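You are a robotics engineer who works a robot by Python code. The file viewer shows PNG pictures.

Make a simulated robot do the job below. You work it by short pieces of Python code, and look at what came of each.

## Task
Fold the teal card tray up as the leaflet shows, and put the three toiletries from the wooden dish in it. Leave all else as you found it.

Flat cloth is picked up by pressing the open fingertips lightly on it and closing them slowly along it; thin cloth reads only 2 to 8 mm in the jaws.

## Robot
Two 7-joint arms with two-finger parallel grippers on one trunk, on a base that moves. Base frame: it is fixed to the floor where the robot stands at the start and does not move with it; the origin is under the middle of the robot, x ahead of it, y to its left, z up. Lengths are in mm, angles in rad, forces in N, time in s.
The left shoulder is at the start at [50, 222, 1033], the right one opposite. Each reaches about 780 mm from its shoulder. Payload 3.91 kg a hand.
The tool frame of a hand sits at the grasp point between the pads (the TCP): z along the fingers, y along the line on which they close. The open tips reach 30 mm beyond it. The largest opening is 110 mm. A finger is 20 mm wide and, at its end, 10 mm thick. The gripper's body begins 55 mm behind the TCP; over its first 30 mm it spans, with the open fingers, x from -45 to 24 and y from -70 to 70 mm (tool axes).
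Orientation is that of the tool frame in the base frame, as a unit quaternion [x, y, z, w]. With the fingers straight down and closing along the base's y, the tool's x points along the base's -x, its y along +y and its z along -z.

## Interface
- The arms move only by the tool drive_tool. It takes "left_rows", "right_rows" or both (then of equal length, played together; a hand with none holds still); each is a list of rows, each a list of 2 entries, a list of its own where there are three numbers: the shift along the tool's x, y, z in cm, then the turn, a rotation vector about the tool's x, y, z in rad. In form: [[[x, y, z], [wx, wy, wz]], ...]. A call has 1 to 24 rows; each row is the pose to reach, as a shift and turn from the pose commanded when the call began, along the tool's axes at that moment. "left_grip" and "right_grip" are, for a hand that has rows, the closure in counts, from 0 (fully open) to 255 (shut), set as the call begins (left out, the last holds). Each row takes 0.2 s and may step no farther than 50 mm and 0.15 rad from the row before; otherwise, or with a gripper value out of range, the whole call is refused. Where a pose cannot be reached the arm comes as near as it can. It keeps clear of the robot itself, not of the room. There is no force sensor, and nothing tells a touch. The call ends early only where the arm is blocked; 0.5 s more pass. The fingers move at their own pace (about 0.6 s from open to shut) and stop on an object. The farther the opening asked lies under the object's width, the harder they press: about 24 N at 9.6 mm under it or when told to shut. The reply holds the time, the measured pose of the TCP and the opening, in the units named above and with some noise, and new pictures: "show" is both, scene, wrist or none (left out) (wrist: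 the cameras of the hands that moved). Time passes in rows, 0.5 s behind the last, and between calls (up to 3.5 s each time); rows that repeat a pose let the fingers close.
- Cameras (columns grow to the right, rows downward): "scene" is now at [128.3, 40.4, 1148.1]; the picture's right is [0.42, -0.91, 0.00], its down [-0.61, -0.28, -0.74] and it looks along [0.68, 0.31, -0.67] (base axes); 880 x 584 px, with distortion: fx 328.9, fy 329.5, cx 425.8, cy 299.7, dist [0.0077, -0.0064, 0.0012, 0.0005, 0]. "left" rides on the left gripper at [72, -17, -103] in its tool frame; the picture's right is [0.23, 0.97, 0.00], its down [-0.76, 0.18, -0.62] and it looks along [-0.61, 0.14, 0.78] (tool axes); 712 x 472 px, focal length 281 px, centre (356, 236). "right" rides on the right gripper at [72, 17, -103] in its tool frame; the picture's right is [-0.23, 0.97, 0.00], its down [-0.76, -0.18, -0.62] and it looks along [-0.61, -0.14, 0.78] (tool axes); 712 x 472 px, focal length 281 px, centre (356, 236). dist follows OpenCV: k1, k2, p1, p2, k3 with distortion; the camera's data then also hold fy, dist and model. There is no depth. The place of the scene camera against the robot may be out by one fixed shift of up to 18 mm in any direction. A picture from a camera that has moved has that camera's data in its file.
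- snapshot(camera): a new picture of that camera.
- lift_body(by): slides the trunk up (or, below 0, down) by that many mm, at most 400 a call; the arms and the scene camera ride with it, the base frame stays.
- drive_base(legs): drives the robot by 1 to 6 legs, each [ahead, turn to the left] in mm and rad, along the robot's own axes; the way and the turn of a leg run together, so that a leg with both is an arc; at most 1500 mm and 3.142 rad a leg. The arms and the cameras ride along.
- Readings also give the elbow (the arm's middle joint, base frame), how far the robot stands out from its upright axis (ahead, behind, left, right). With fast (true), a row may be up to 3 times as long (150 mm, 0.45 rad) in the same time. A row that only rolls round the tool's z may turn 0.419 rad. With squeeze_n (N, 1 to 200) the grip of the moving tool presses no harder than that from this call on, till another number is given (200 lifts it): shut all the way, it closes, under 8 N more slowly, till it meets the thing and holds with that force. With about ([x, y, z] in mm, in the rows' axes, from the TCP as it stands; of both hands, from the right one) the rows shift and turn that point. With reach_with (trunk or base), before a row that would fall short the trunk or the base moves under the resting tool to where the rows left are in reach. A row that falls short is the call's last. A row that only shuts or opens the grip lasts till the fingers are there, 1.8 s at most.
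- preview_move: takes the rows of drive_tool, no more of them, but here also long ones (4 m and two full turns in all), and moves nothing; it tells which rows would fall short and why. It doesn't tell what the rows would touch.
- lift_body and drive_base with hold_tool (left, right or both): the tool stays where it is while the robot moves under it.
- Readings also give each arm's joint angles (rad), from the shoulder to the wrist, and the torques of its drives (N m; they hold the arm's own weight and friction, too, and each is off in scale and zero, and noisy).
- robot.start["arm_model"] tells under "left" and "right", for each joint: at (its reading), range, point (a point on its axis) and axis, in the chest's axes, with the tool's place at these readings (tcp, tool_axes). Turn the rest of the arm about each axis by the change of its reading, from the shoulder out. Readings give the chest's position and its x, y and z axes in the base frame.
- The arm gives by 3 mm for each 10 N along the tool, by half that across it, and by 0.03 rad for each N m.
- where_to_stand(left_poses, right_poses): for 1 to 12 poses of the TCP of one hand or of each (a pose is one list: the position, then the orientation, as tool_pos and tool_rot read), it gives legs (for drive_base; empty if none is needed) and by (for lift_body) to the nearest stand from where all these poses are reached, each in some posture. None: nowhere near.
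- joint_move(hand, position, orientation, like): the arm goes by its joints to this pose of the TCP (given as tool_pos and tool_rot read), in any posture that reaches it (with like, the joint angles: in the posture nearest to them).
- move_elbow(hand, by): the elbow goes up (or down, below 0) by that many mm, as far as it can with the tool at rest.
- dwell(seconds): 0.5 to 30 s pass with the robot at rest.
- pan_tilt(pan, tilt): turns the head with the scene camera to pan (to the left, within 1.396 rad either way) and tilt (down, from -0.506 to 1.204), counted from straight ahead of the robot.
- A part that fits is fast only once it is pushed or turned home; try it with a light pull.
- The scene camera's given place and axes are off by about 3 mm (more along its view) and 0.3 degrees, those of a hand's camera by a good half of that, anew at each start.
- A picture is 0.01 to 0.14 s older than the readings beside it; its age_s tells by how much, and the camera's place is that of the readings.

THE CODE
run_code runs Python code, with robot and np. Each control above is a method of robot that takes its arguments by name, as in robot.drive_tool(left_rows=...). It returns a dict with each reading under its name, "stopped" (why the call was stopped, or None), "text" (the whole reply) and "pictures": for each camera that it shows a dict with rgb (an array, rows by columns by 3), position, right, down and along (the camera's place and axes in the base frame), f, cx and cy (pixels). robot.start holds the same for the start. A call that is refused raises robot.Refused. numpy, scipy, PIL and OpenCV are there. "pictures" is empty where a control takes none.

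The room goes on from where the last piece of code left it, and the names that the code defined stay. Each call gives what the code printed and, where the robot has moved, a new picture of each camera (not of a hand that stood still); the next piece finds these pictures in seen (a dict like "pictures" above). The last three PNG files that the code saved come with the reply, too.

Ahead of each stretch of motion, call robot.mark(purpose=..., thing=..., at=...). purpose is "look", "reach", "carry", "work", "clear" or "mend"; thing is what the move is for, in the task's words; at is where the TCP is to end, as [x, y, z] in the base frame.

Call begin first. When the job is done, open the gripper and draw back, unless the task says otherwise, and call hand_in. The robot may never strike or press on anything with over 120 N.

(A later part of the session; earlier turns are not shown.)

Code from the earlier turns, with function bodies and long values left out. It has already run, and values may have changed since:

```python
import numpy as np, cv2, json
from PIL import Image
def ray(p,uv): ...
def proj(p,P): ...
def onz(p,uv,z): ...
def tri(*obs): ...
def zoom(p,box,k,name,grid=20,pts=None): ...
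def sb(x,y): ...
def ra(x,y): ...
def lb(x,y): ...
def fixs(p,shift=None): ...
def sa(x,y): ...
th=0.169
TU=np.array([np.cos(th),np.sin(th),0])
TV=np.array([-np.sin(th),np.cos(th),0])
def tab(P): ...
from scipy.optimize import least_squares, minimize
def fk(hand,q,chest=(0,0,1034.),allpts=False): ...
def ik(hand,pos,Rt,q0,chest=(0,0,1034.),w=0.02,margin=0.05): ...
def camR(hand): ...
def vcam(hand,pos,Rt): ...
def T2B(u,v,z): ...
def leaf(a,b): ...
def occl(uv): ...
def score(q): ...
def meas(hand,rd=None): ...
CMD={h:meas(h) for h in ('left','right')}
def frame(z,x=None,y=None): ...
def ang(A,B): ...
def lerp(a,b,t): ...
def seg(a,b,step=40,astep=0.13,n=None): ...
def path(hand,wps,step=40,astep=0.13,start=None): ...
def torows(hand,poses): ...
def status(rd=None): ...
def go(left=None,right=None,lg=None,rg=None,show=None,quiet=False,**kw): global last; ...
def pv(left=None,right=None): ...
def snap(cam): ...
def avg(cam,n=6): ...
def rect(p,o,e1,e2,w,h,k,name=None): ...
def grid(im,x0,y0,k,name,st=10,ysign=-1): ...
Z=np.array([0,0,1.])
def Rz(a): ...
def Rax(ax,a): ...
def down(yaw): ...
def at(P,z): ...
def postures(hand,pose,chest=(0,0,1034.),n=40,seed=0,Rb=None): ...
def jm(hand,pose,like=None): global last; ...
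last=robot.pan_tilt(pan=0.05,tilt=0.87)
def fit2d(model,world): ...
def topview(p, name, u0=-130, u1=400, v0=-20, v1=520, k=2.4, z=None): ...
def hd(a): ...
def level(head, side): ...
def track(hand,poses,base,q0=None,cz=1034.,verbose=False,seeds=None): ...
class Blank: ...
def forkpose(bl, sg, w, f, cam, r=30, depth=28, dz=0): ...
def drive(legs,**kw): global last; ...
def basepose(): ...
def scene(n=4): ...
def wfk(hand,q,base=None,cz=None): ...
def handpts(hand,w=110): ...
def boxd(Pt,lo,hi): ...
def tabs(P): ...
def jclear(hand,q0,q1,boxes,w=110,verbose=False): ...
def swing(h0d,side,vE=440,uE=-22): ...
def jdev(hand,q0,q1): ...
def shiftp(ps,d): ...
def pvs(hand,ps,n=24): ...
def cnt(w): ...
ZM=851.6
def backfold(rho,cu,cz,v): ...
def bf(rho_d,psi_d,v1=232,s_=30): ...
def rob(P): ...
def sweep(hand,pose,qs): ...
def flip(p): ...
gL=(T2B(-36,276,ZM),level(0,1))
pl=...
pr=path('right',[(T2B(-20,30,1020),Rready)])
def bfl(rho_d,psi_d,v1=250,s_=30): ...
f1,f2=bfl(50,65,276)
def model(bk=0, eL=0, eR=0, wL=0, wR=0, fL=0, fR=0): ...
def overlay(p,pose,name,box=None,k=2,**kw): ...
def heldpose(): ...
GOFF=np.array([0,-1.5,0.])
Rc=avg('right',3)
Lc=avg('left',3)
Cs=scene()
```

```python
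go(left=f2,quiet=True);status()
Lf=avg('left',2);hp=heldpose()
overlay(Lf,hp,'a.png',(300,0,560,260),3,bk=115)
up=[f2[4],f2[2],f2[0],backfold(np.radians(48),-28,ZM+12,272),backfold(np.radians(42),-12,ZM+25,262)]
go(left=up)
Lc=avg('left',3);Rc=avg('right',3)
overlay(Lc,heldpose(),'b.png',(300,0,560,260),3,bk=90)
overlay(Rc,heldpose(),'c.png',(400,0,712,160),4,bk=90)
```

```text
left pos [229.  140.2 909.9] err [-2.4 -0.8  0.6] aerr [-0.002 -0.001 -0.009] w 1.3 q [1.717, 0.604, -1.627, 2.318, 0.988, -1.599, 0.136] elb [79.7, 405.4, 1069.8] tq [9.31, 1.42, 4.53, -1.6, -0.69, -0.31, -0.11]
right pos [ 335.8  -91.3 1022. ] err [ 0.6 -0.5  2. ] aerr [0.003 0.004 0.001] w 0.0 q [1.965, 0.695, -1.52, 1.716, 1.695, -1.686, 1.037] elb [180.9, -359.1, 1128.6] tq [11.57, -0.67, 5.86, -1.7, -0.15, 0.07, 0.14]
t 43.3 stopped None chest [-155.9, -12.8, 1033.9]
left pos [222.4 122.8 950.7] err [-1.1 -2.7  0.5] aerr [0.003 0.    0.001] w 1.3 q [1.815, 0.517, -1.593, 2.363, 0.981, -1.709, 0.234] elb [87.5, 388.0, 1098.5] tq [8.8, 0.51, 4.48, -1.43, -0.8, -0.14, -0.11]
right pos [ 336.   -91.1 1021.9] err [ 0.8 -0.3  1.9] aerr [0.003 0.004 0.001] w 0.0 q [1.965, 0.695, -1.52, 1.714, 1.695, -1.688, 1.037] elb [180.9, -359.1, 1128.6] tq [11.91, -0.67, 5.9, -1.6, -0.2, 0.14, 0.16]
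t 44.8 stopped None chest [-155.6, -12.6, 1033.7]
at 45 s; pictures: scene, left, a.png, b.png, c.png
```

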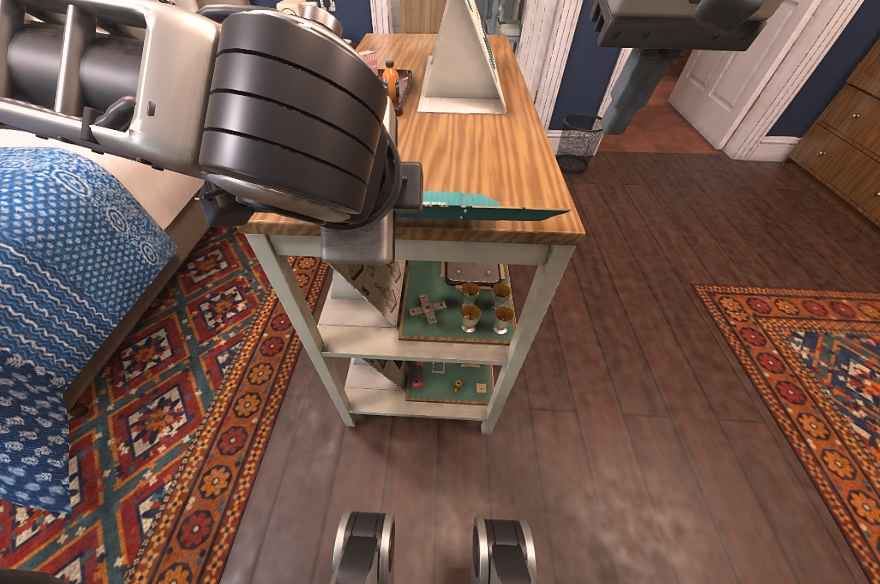

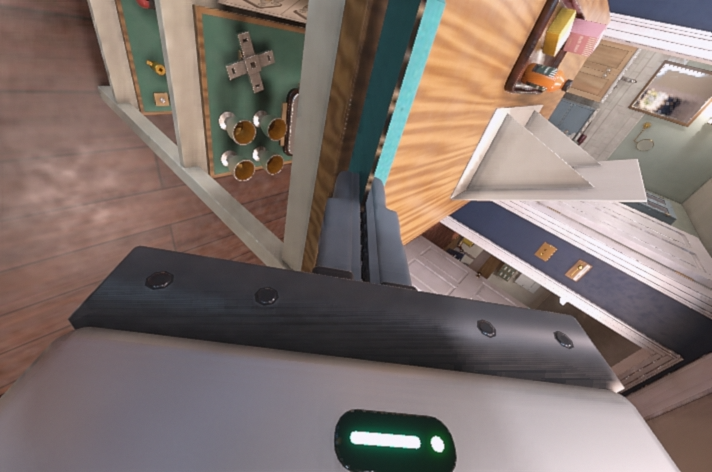

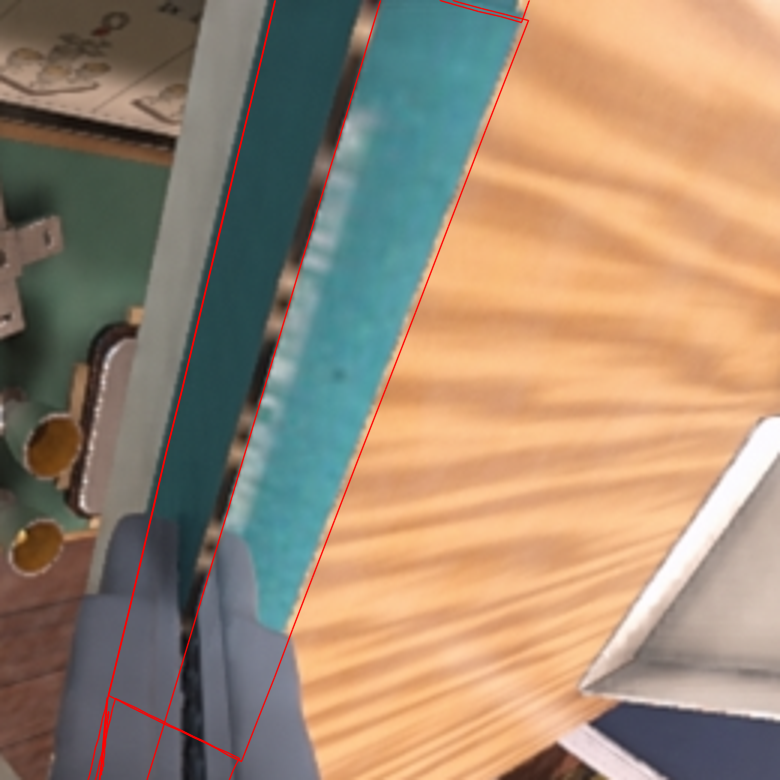

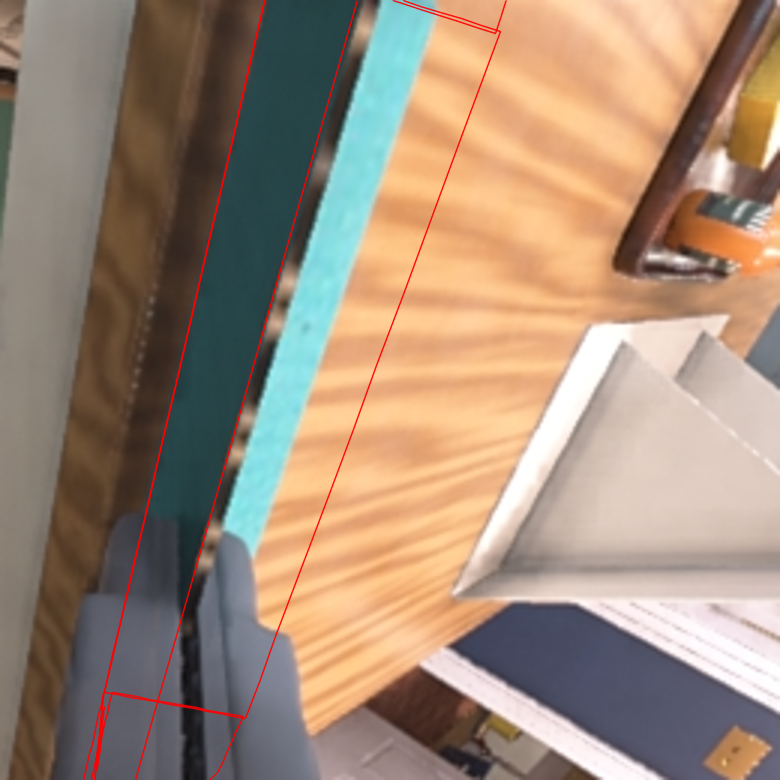

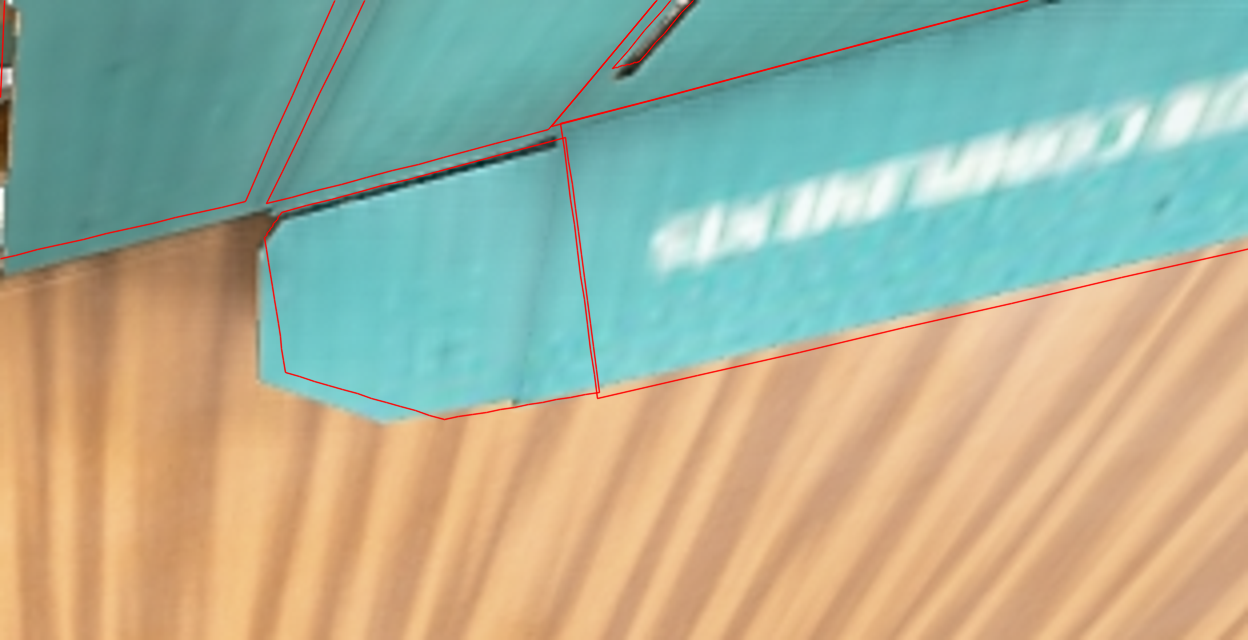

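```python
def fitang(p,pose,key,panel,idx,uvs,rng_=(0,180),**kw):
    O,Rm=pose;best=[]
    for a in np.arange(rng_[0],rng_[1],1.):
        Q=model(**{**kw,key:a})[panel]@Rm.T+O
        if len(idx)==2:
            A_,B_=proj(p,[Q[idx[0]]*.7+Q[idx[1]]*.3,Q[idx[0]]*.3+Q[idx[1]]*.7]);n=np.array([B_[1]-A_[1],A_[0]-B_[0]]);n/=np.linalg.norm(n)
            e=np.mean([abs((np.array(u)-A_)@n) for u in uvs])
        else: e=np.linalg.norm(proj(p,Q[idx[0]])[0]-uvs[0])
        best.append((round(float(e),1),float(a)))
    return sorted(best)[:3]
def zp(box,k,x,y): return (box[0]+x/k-.5,box[1]+y/k-.5)
b1=(300,0)
print(fitang(Lf,hp,'bk','back',(2,3),[zp(b1,3,516,22),zp(b1,3,287,630)]))
print(fitang(Lc,heldpose(),'bk','back',(2,3),[zp(b1,3,434,10),zp(b1,3,253,550)]))
print(fitang(Rc,heldpose(),'bk','back',(2,),[zp((400,0),4,515,405)]))
```

```text
[(0.4, 89.0), (0.5, 90.0), (0.5, 124.0)]
[(0.5, 150.0), (0.6, 55.0), (0.7, 56.0)]
[(0.2, 54.0), (0.4, 55.0), (0.7, 53.0)]
at 45 s; pictures: none, as the robot has not moved
```

```python
def edgefold(rho_d,psi_d,s_,v): 
    p=np.radians(psi_d);return backfold(np.radians(rho_d),-s_*np.cos(p),ZM+1.0*np.cos(p)-s_*np.sin(p),v)
g=[backfold(np.radians(48),-22,ZM+14,258),edgefold(54,5,33,254)]+[edgefold(a,b,34,250) for a,b in ((60,20),(65,36),(69,52),(72,65),(72,74),(72,80))]
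back=[edgefold(70,62,34,250),edgefold(65,40,34,250),edgefold(58,18,34,250),backfold(np.radians(51),-30,ZM+10,248),backfold(np.radians(44),-14,ZM+24,244)]
print(pvs('left',g+back))
go(left=g)
Lf=avg('left',2);hp=heldpose();print('crease',tab(hp[0]+hp[1]@[0,112,0]))
overlay(Lf,hp,'a.png',(300,0,560,260),3,bk=152)
go(left=back)
Lc=avg('left',3);Rc=avg('right',3)
overlay(Lc,heldpose(),'b.png',(300,0,560,260),3,bk=90)
overlay(Rc,heldpose(),'c.png',(400,0,712,160),4,bk=90)
```

```text
every row is in reach
left pos [273.2 120.9 925.2] err [-5.4 -1.8  2.3] aerr [-0.009  0.013 -0.004] w 1.4 q [1.709, 0.463, -1.487, 1.847, 1.438, -1.611, -0.206] elb [101.2, 374.6, 1072.1] tq [9.84, 0.36, 4.0, -2.75, -2.51, 0.63, -0.16]
right pos [ 334.1  -90.  1020.6] err [-1.1  0.8  0.6] aerr [0.006 0.003 0.001] w 0.0 q [1.965, 0.695, -1.52, 1.716, 1.695, -1.686, 1.037] elb [180.9, -359.1, 1128.6] tq [11.64, -0.21, 5.68, -1.8, -0.25, 0.14, 0.14]
t 46.9 stopped None chest [-156.2, -13.1, 1032.1]
crease [-12.906 248.312 819.635]
left pos [227.2 107.3 952.5] err [ 0.  -0.6  0.5] aerr [ 0.001 -0.001 -0.001] w 1.3 q [1.813, 0.461, -1.581, 2.306, 1.019, -1.703, 0.229] elb [98.3, 374.9, 1099.6] tq [9.64, -0.7, 4.83, -1.29, -0.69, -0.28, -0.03]
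right pos [ 335.9  -90.4 1021. ] err [0.7 0.4 1. ] aerr [0.003 0.004 0.001] w 0.0 q [1.962, 0.696, -1.522, 1.719, 1.693, -1.684, 1.038] elb [184.0, -356.3, 1128.1] tq [11.55, -0.4, 5.84, -1.76, -0.2, 0.12, 0.15]
t 48.3 stopped None chest [-155.3, -13.3, 1034.4]
at 48 s; pictures: scene, left, a.png, b.png, c.png
```

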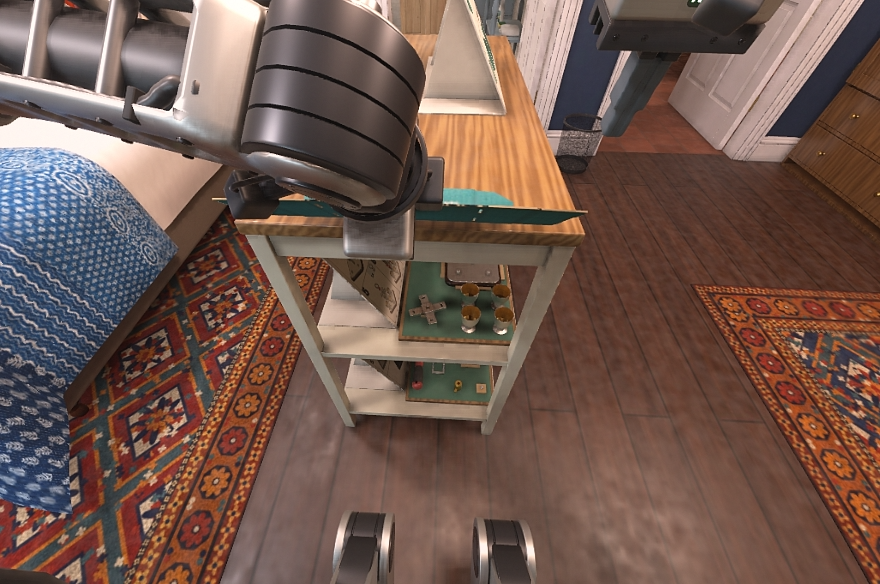

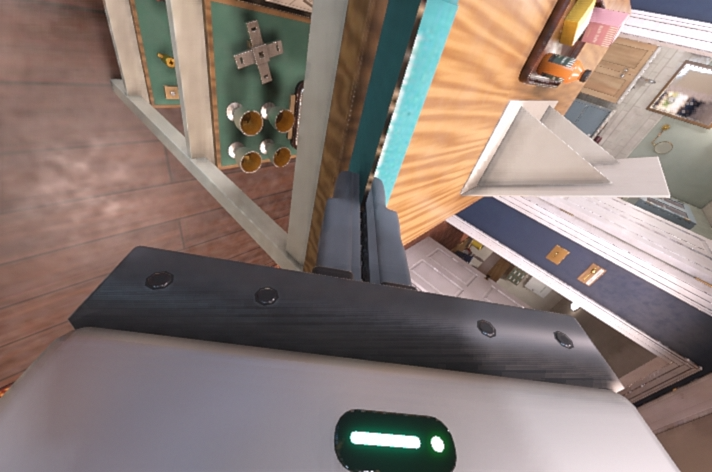

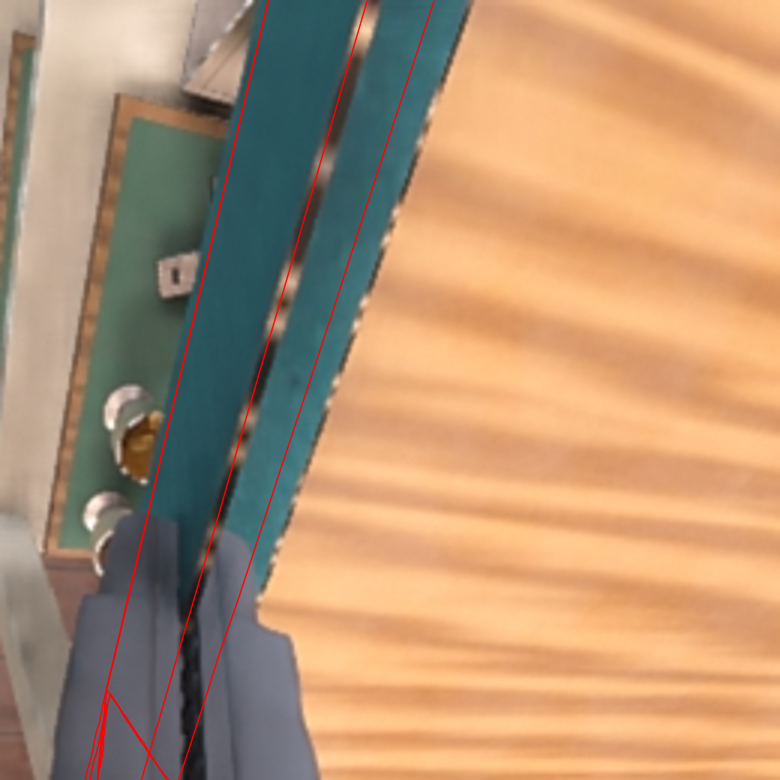

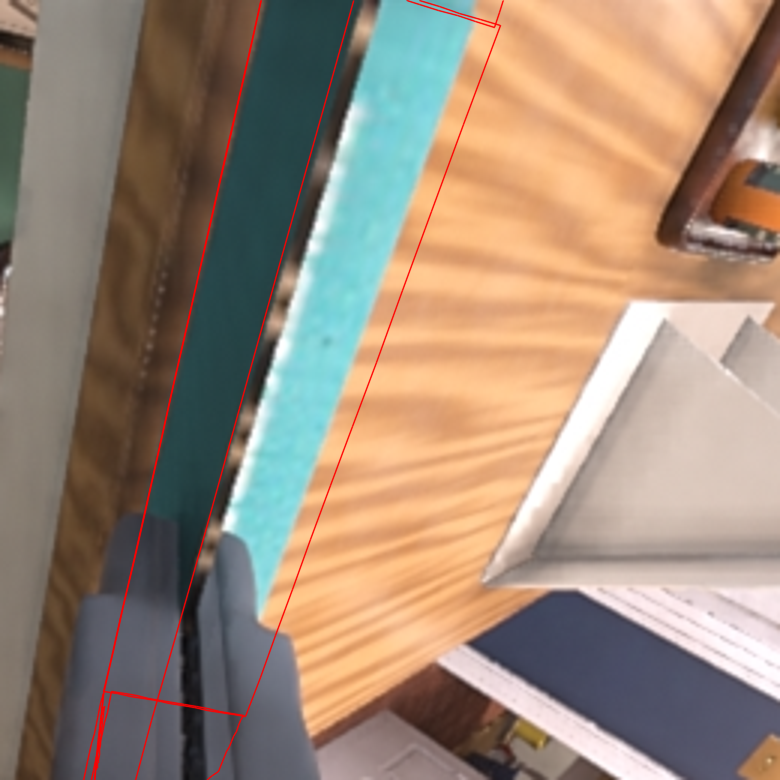

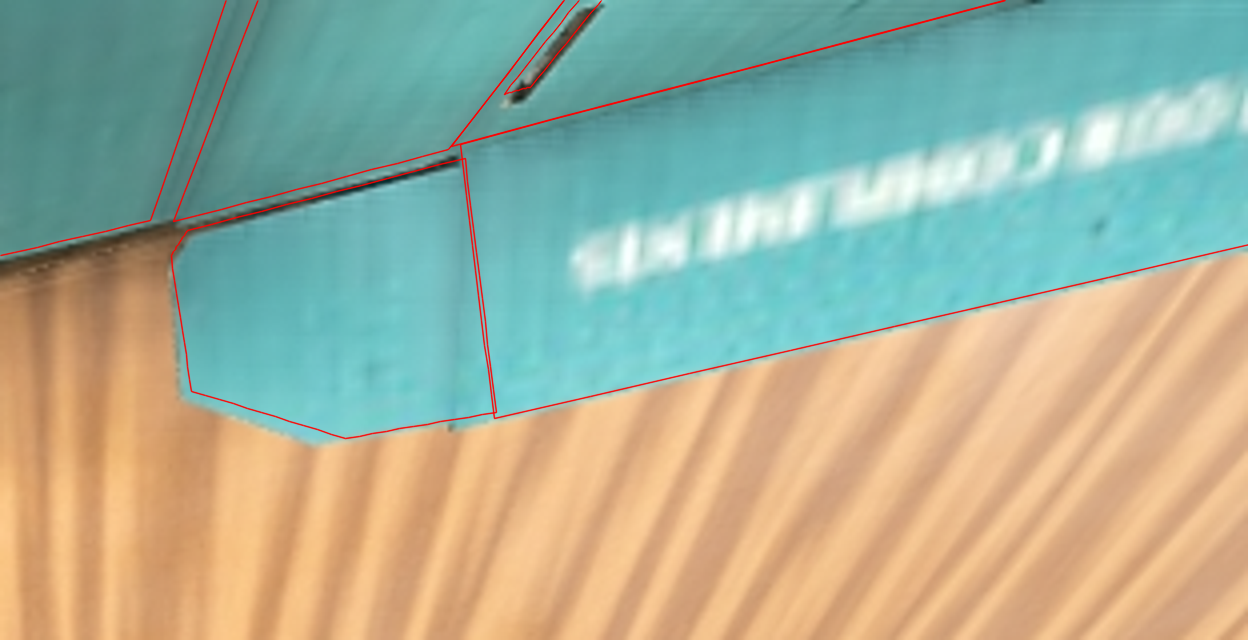

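```python
print(fitang(Lf,hp,'bk','back',(2,3),[zp(b1,3,468,5),zp(b1,3,260,600)],(110,180)))
print(fitang(Rc,heldpose(),'bk','back',(2,),[zp((400,0),4,451,430)]))
VC=172
lay=[backfold(np.radians(44*(1-t)),-14+(76+14)*t,ZM+24*(1-t**3),244+(VC-244)*t) for t in np.linspace(0,1,10)[1:]]
print(pvs('left',lay),tab(lay[-1][0]))
BP=(T2B(-36,VC,ZM),np.stack([-TV,TU,Z],1))
def bw(x,pose=None):
    O,Rm=pose or BP;return O+Rm@np.array(x,float)
def earpose(sg,eps,Rt,beta=74,r=33,y=32,off=12.5,lift=0):
    e=np.radians(eps);b=np.radians(beta)
    up=np.array([0,np.cos(b),np.sin(b)]);nb=np.array([0,-np.sin(b),np.cos(b)]);ax=np.array([sg,0,0.])
    de=ax*np.cos(e)+nb*np.sin(e);t=-ax*np.sin(e)+nb*np.cos(e)
    Q=bw(np.array([0,112,0])+89.5*ax+r*de+y*up-off*t)
    return (Q-12*Rt[:,2]+Z*lift,Rt)
RtR=Rax(TV,np.radians(-4))@down(th)
eR0=earpose(1,0,RtR,off=24)
pr=path('right',[(eR0[0]+Z*70,RtR),(eR0[0],None,24)])
arcR=[earpose(1,e,RtR,beta=72+min(e,40)*.1) for e in range(0,136,15)]
print(pvs('right',pr+arcR));print([tab(p[0]).round() for p in arcR])
```

```text
[(0.4, 143.0), (0.5, 142.0), (1.3, 141.0)]
[(0.1, 69.0), (0.4, 70.0), (0.6, 68.0)]
every row is in reach [-34.  172.  851.6]
every row is in reach
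[array([ 97.,  49., 890.]), array([ 88.,  47., 893.]), array([ 78.,  48., 896.]), array([ 69.,  50., 898.]), array([ 61.,  55., 900.]), array([ 55.,  62., 902.]), array([ 51.,  70., 903.]), array([ 49.,  79., 903.]), array([ 49.,  88., 903.]), array([ 52.,  97., 902.])]
at 48 s; pictures: scene
```

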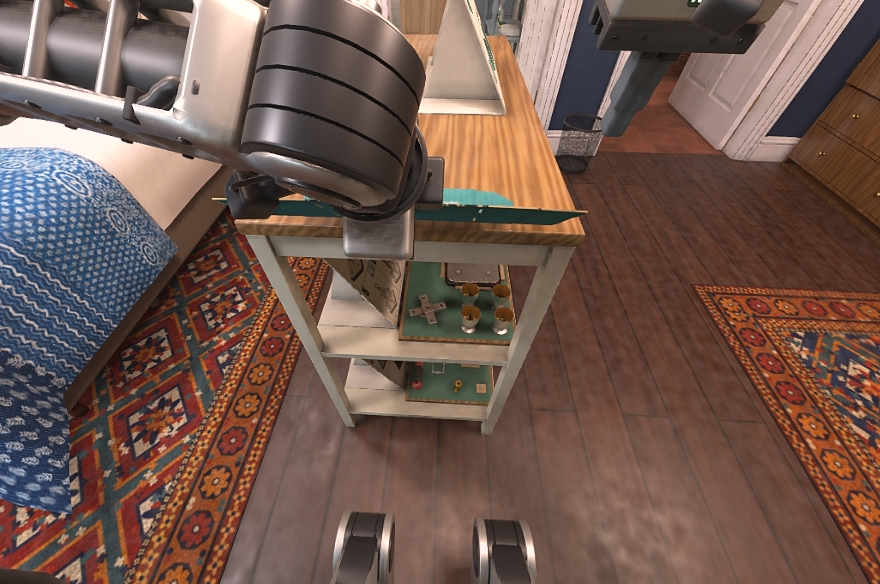

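```python
lay=[backfold(np.radians(44*(1-t)),-14+(74+14)*t,ZM+24*(1-t**3),244+(VC-244)*t) for t in np.linspace(0,1,10)[1:]]
BP=(T2B(-37.5,VC,ZM),BP[1])
eR0=earpose(1,0,RtR,beta=69,off=25,lift=6)
pr=path('right',[(eR0[0]+Z*75,RtR,16),(eR0[0],None,25)])
print(len(pr),tab(eR0[0]))
robot.mark(purpose="reach",thing="teal card tray, right ear",at=eR0[0].tolist())
go(left=lay,right=pr)
Cs=scene();Rc=avg('right',3)
overlay(Cs,heldpose(),'a.png',(280,120,640,290),4,bk=69)
overlay(Rc,heldpose(),'b.png',None,2,bk=69)
```

```text
12 [108.47   49.5   890.486]
left pos [294.9  47.3 851.4] err [-0.7  0.8 -0.2] aerr [0.002 0.002 0.003] w 1.3 q [1.583, -0.026, -2.231, 1.92, 0.028, -1.929, 0.668] elb [154.4, 242.3, 1023.5] tq [9.81, 0.43, 4.14, -0.09, -0.84, -0.64, -0.11]
right pos [458.5 -51.3 890.5] err [-0.1 -1.3  0. ] aerr [ 0.002 -0.002 -0.001] w 0.0 q [1.691, 0.312, -1.644, 0.929, 1.644, -1.552, 0.62] elb [228.6, -244.8, 1067.6] tq [16.53, 1.16, 5.04, -0.44, 0.0, 0.01, 0.16]
t 51.3 stopped None chest [-155.9, -13.5, 1032.4]
at 51 s; pictures: scene, right, left, a.png, b.png
```

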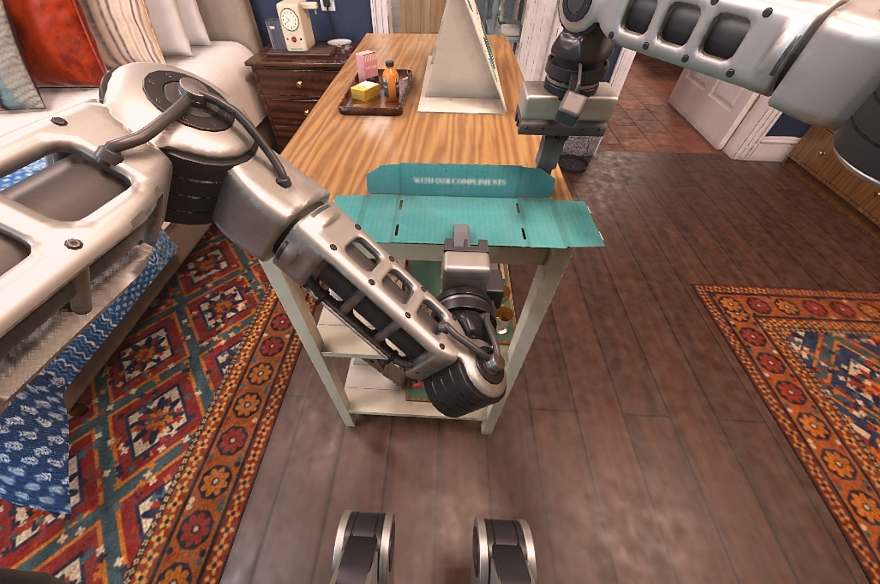

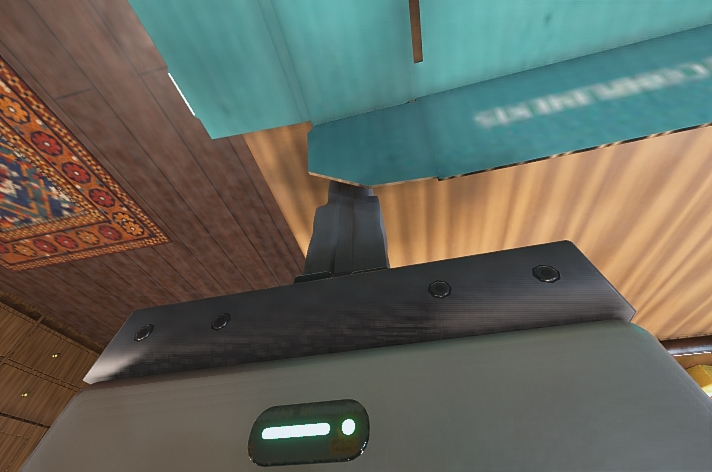

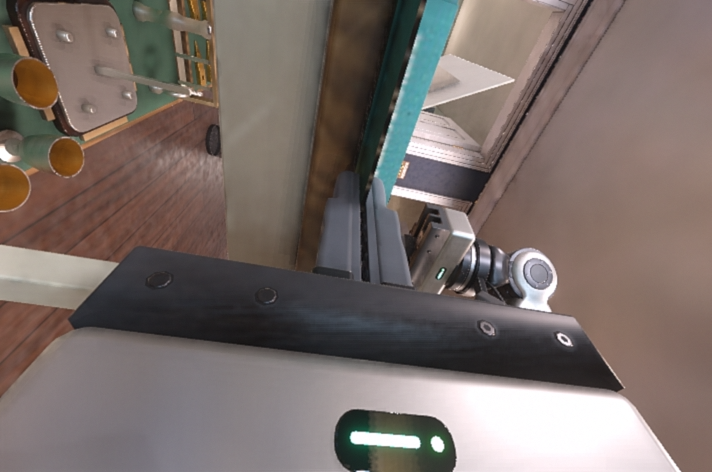

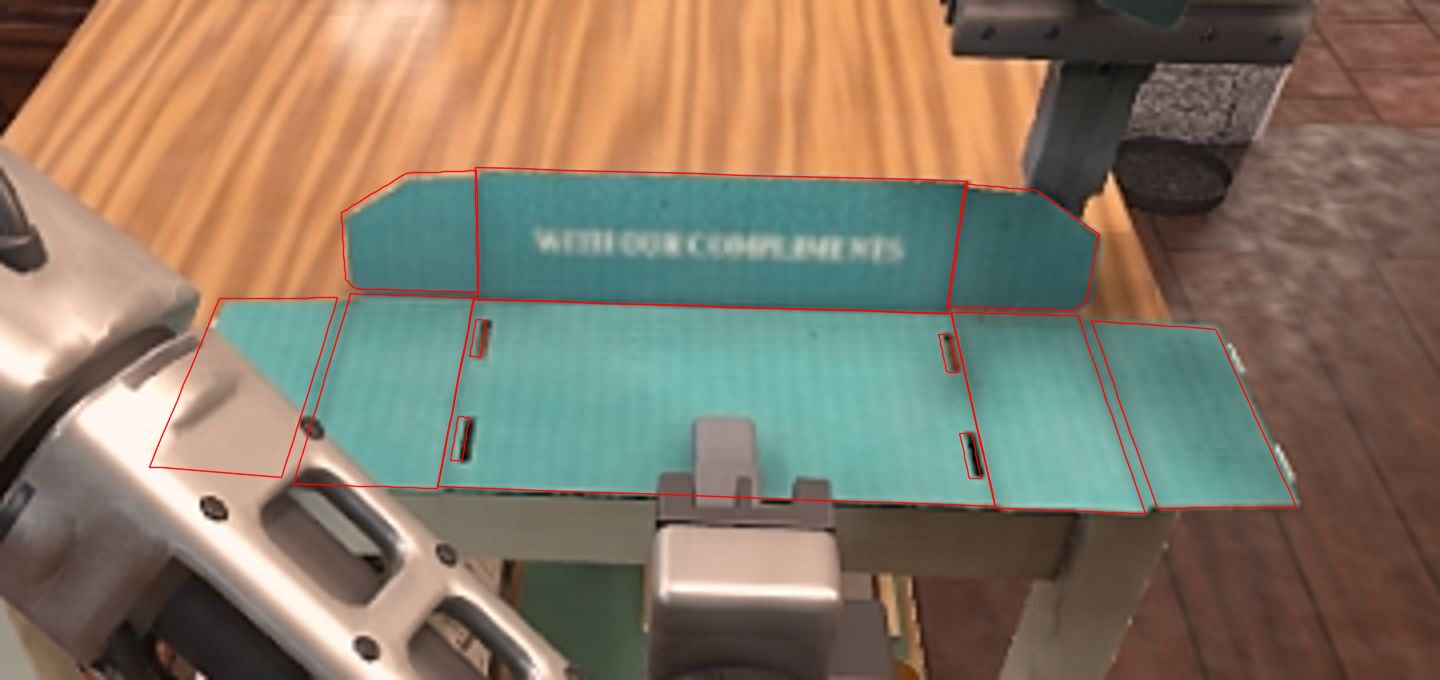

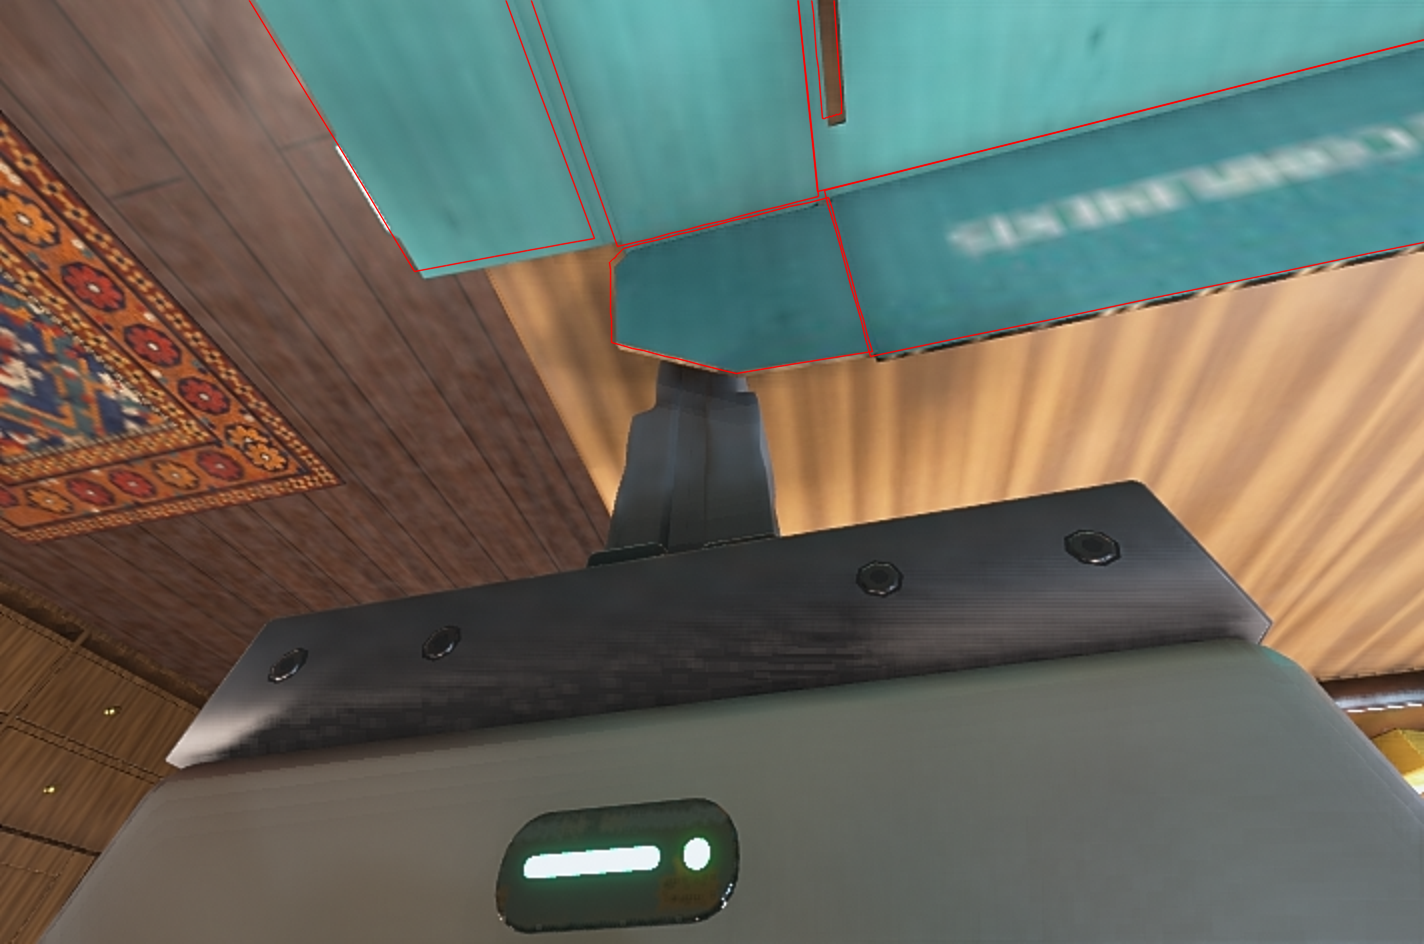

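```python
arcR=[earpose(1,e,RtR,beta=70+min(e,40)*.1,lift=5-e*.05) for e in range(0,121,15)]
robot.mark(purpose="work",thing="teal card tray: fold the right ear in",at=arcR[-1][0].tolist())
go(right=arcR)
Cs=scene();Rc=avg('right',3)
overlay(Cs,heldpose(),'a.png',(380,120,640,290),4,bk=72,eR=125)
overlay(Rc,heldpose(),'b.png',(150,0,712,300),2.5,bk=72,eR=125)
```

```text
left pos [294.9  47.7 851.2] err [-0.7  1.2 -0.4] aerr [-0.001  0.003  0.006] w 1.3 q [1.583, -0.026, -2.231, 1.92, 0.03, -1.929, 0.667] elb [154.4, 242.3, 1023.5] tq [10.46, -0.97, 4.63, -0.24, -0.95, -0.52, -0.12]
right pos [392.8 -24.1 904. ] err [-0.7 -2.3  1.1] aerr [ 0.002 -0.004  0.001] w 0.0 q [1.737, 0.393, -1.632, 1.29, 1.66, -1.569, 0.901] elb [225.6, -269.3, 1078.0] tq [13.91, 0.32, 6.12, -0.74, 0.09, 0.12, 0.17]
t 53.4 stopped None chest [-155.8, -13.4, 1032.4]
at 54 s; pictures: scene, right, a.png, b.png
```

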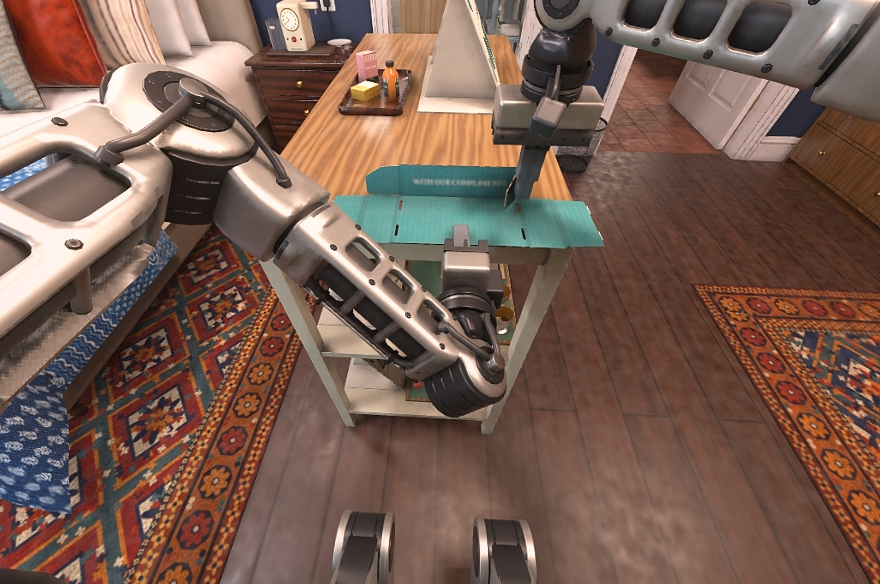

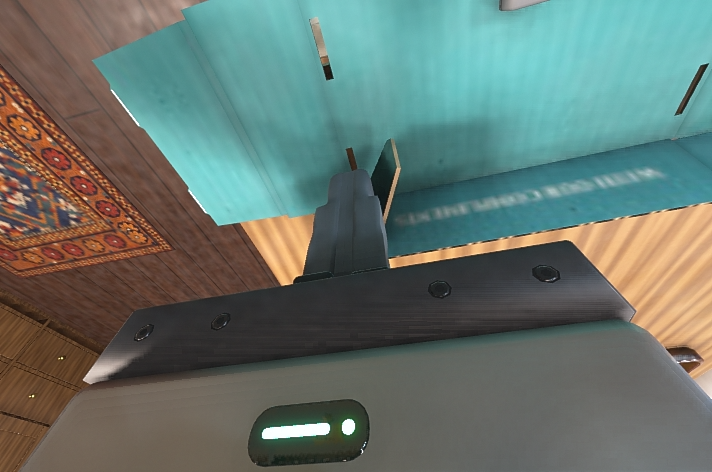

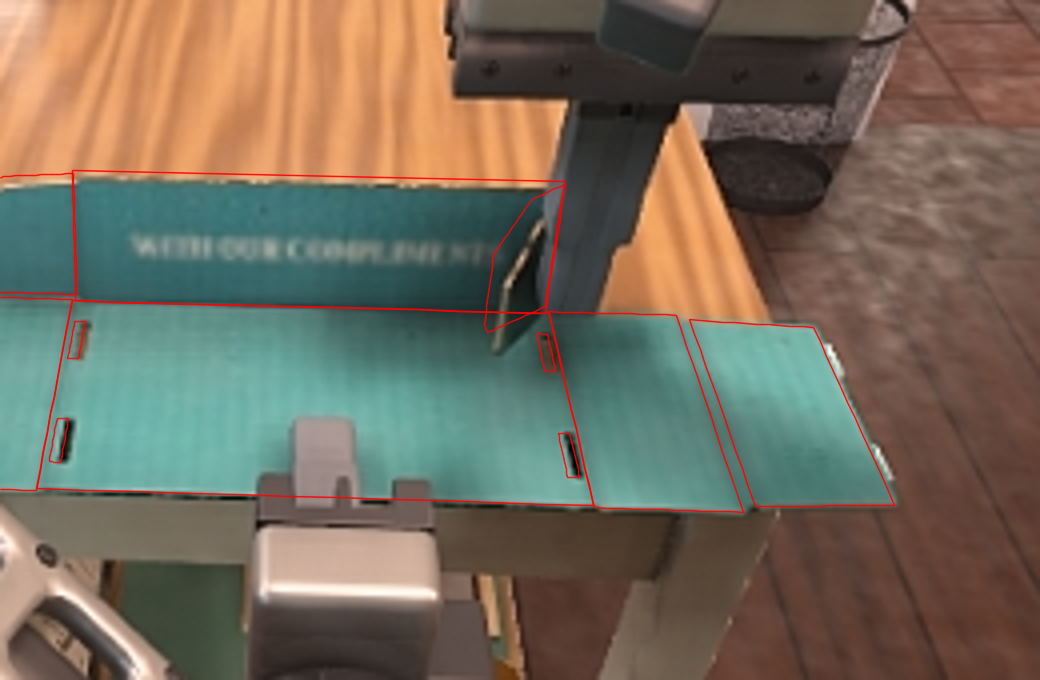

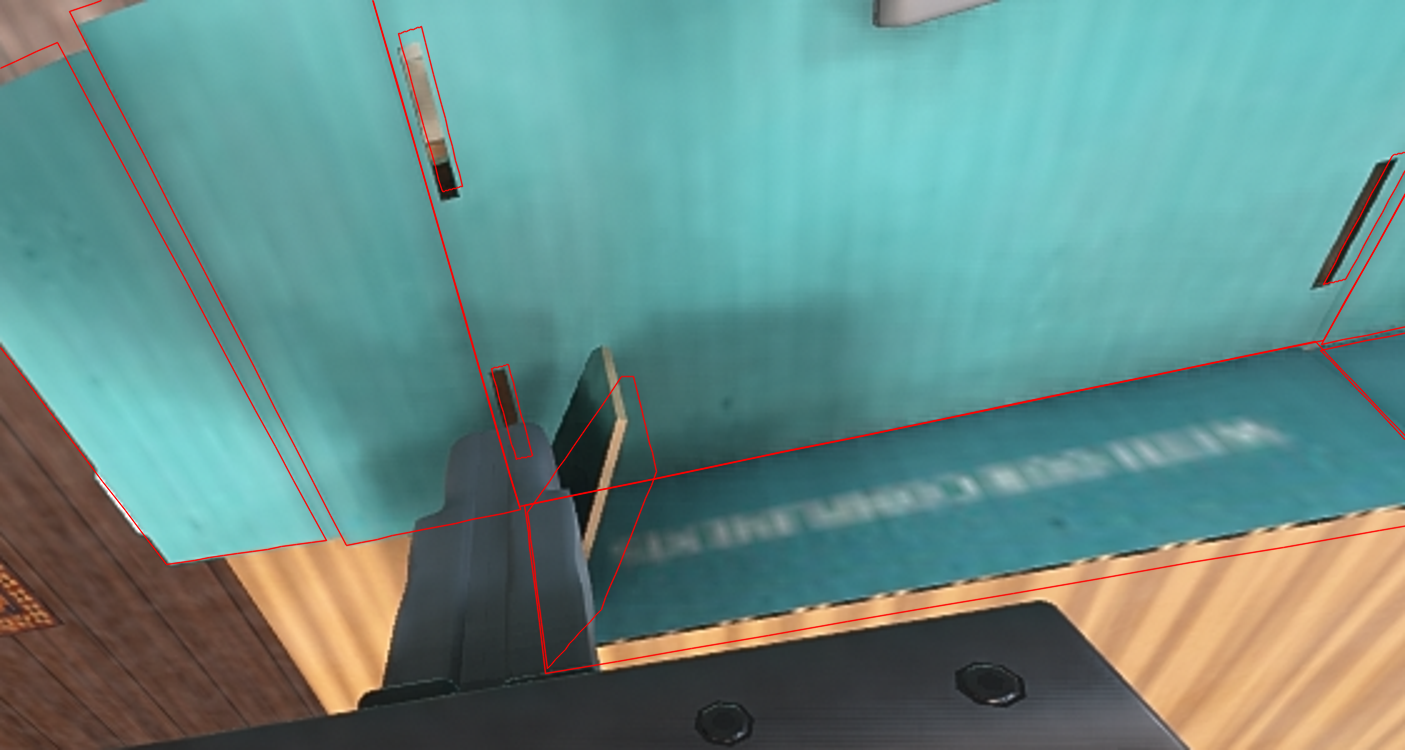

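```python
def fitpts(obs,keys,pose,**kw):
    O,Rm=pose
    def f(x):
        Mo=model(**{**kw,**dict(zip(keys,x))})
        return np.concatenate([proj(p,Mo[pn][i]@Rm.T+O)[0]-uv for p,pn,i,uv in obs])
    z=least_squares(f,[kw[k] for k in keys]);return dict(zip(keys,z.x.round(1))),z.fun.round(1)
print(fitpts([(Rc,'earR',2,zp((150,0),2.5,604,348)),(Rc,'earR',3,zp((150,0),2.5,622,420)),(Cs,'earR',2,zp((380,120),4,496,345))],['bk','eR'],heldpose(),bk=80,eR=118))
arc2=[earpose(1,e,RtR,beta=79,lift=-1) for e in (128,136,142)]
go(right=arc2,quiet=True);status()
Rp=avg('right',2);overlay(Rp,heldpose(),'a.png',(200,50,560,300),3,bk=84,eR=138)
out=[earpose(1,e,RtR,beta=78,lift=l) for e,l in ((120,4),(98,14),(85,32))]
out+=path('right',[(T2B(52,110,960),RtR,30)],start=out[-1])
go(right=out)
Cs=scene();Rc=avg('right',3)
overlay(Cs,heldpose(),'b.png',(380,120,640,290),4,bk=69,eR=69)
overlay(Rc,heldpose(),'c.png',(150,0,712,300),2.5,bk=69,eR=69)
```

```text
({'bk': np.float64(80.5), 'eR': np.float64(119.2)}, array([-0.1, -1.3,  0.1,  0.8, -0.2,  0.3]))
left pos [294.9  47.5 851.3] err [-0.7  1.  -0.3] aerr [-0.001  0.003  0.006] w 1.3 q [1.583, -0.026, -2.229, 1.92, 0.03, -1.929, 0.667] elb [154.4, 242.3, 1023.5] tq [10.36, -0.24, 4.28, 0.04, -1.07, -0.55, -0.08]
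right pos [391.8  -9.1 899.4] err [-0.7  0.1 -0.3] aerr [ 0.002 -0.     0.001] w 0.0 q [1.724, 0.351, -1.63, 1.257, 1.655, -1.564, 0.909] elb [225.7, -258.3, 1073.6] tq [14.75, 0.09, 5.86, -0.77, 0.0, 0.05, 0.13]
t 54.6 stopped None chest [-155.8, -13.4, 1032.4]
left pos [294.9  47.2 851.3] err [-0.7  0.7 -0.3] aerr [-0.002  0.004  0.005] w 1.3 q [1.583, -0.026, -2.231, 1.92, 0.028, -1.929, 0.667] elb [154.4, 242.3, 1023.5] tq [10.35, 0.31, 4.29, 0.12, -0.83, -0.61, -0.05]
right pos [393.6   0.5 961.9] err [0.8 0.3 1.9] aerr [ 0.002 -0.     0.001] w 0.0 q [1.827, 0.29, -1.595, 1.15, 1.723, -1.669, 0.873] elb [220.6, -239.4, 1107.5] tq [14.78, 0.97, 5.47, -0.93, -0.1, 0.12, 0.22]
t 56.1 stopped None chest [-155.8, -13.6, 1032.3]
at 56 s; pictures: scene, right, a.png, b.png, c.png
```

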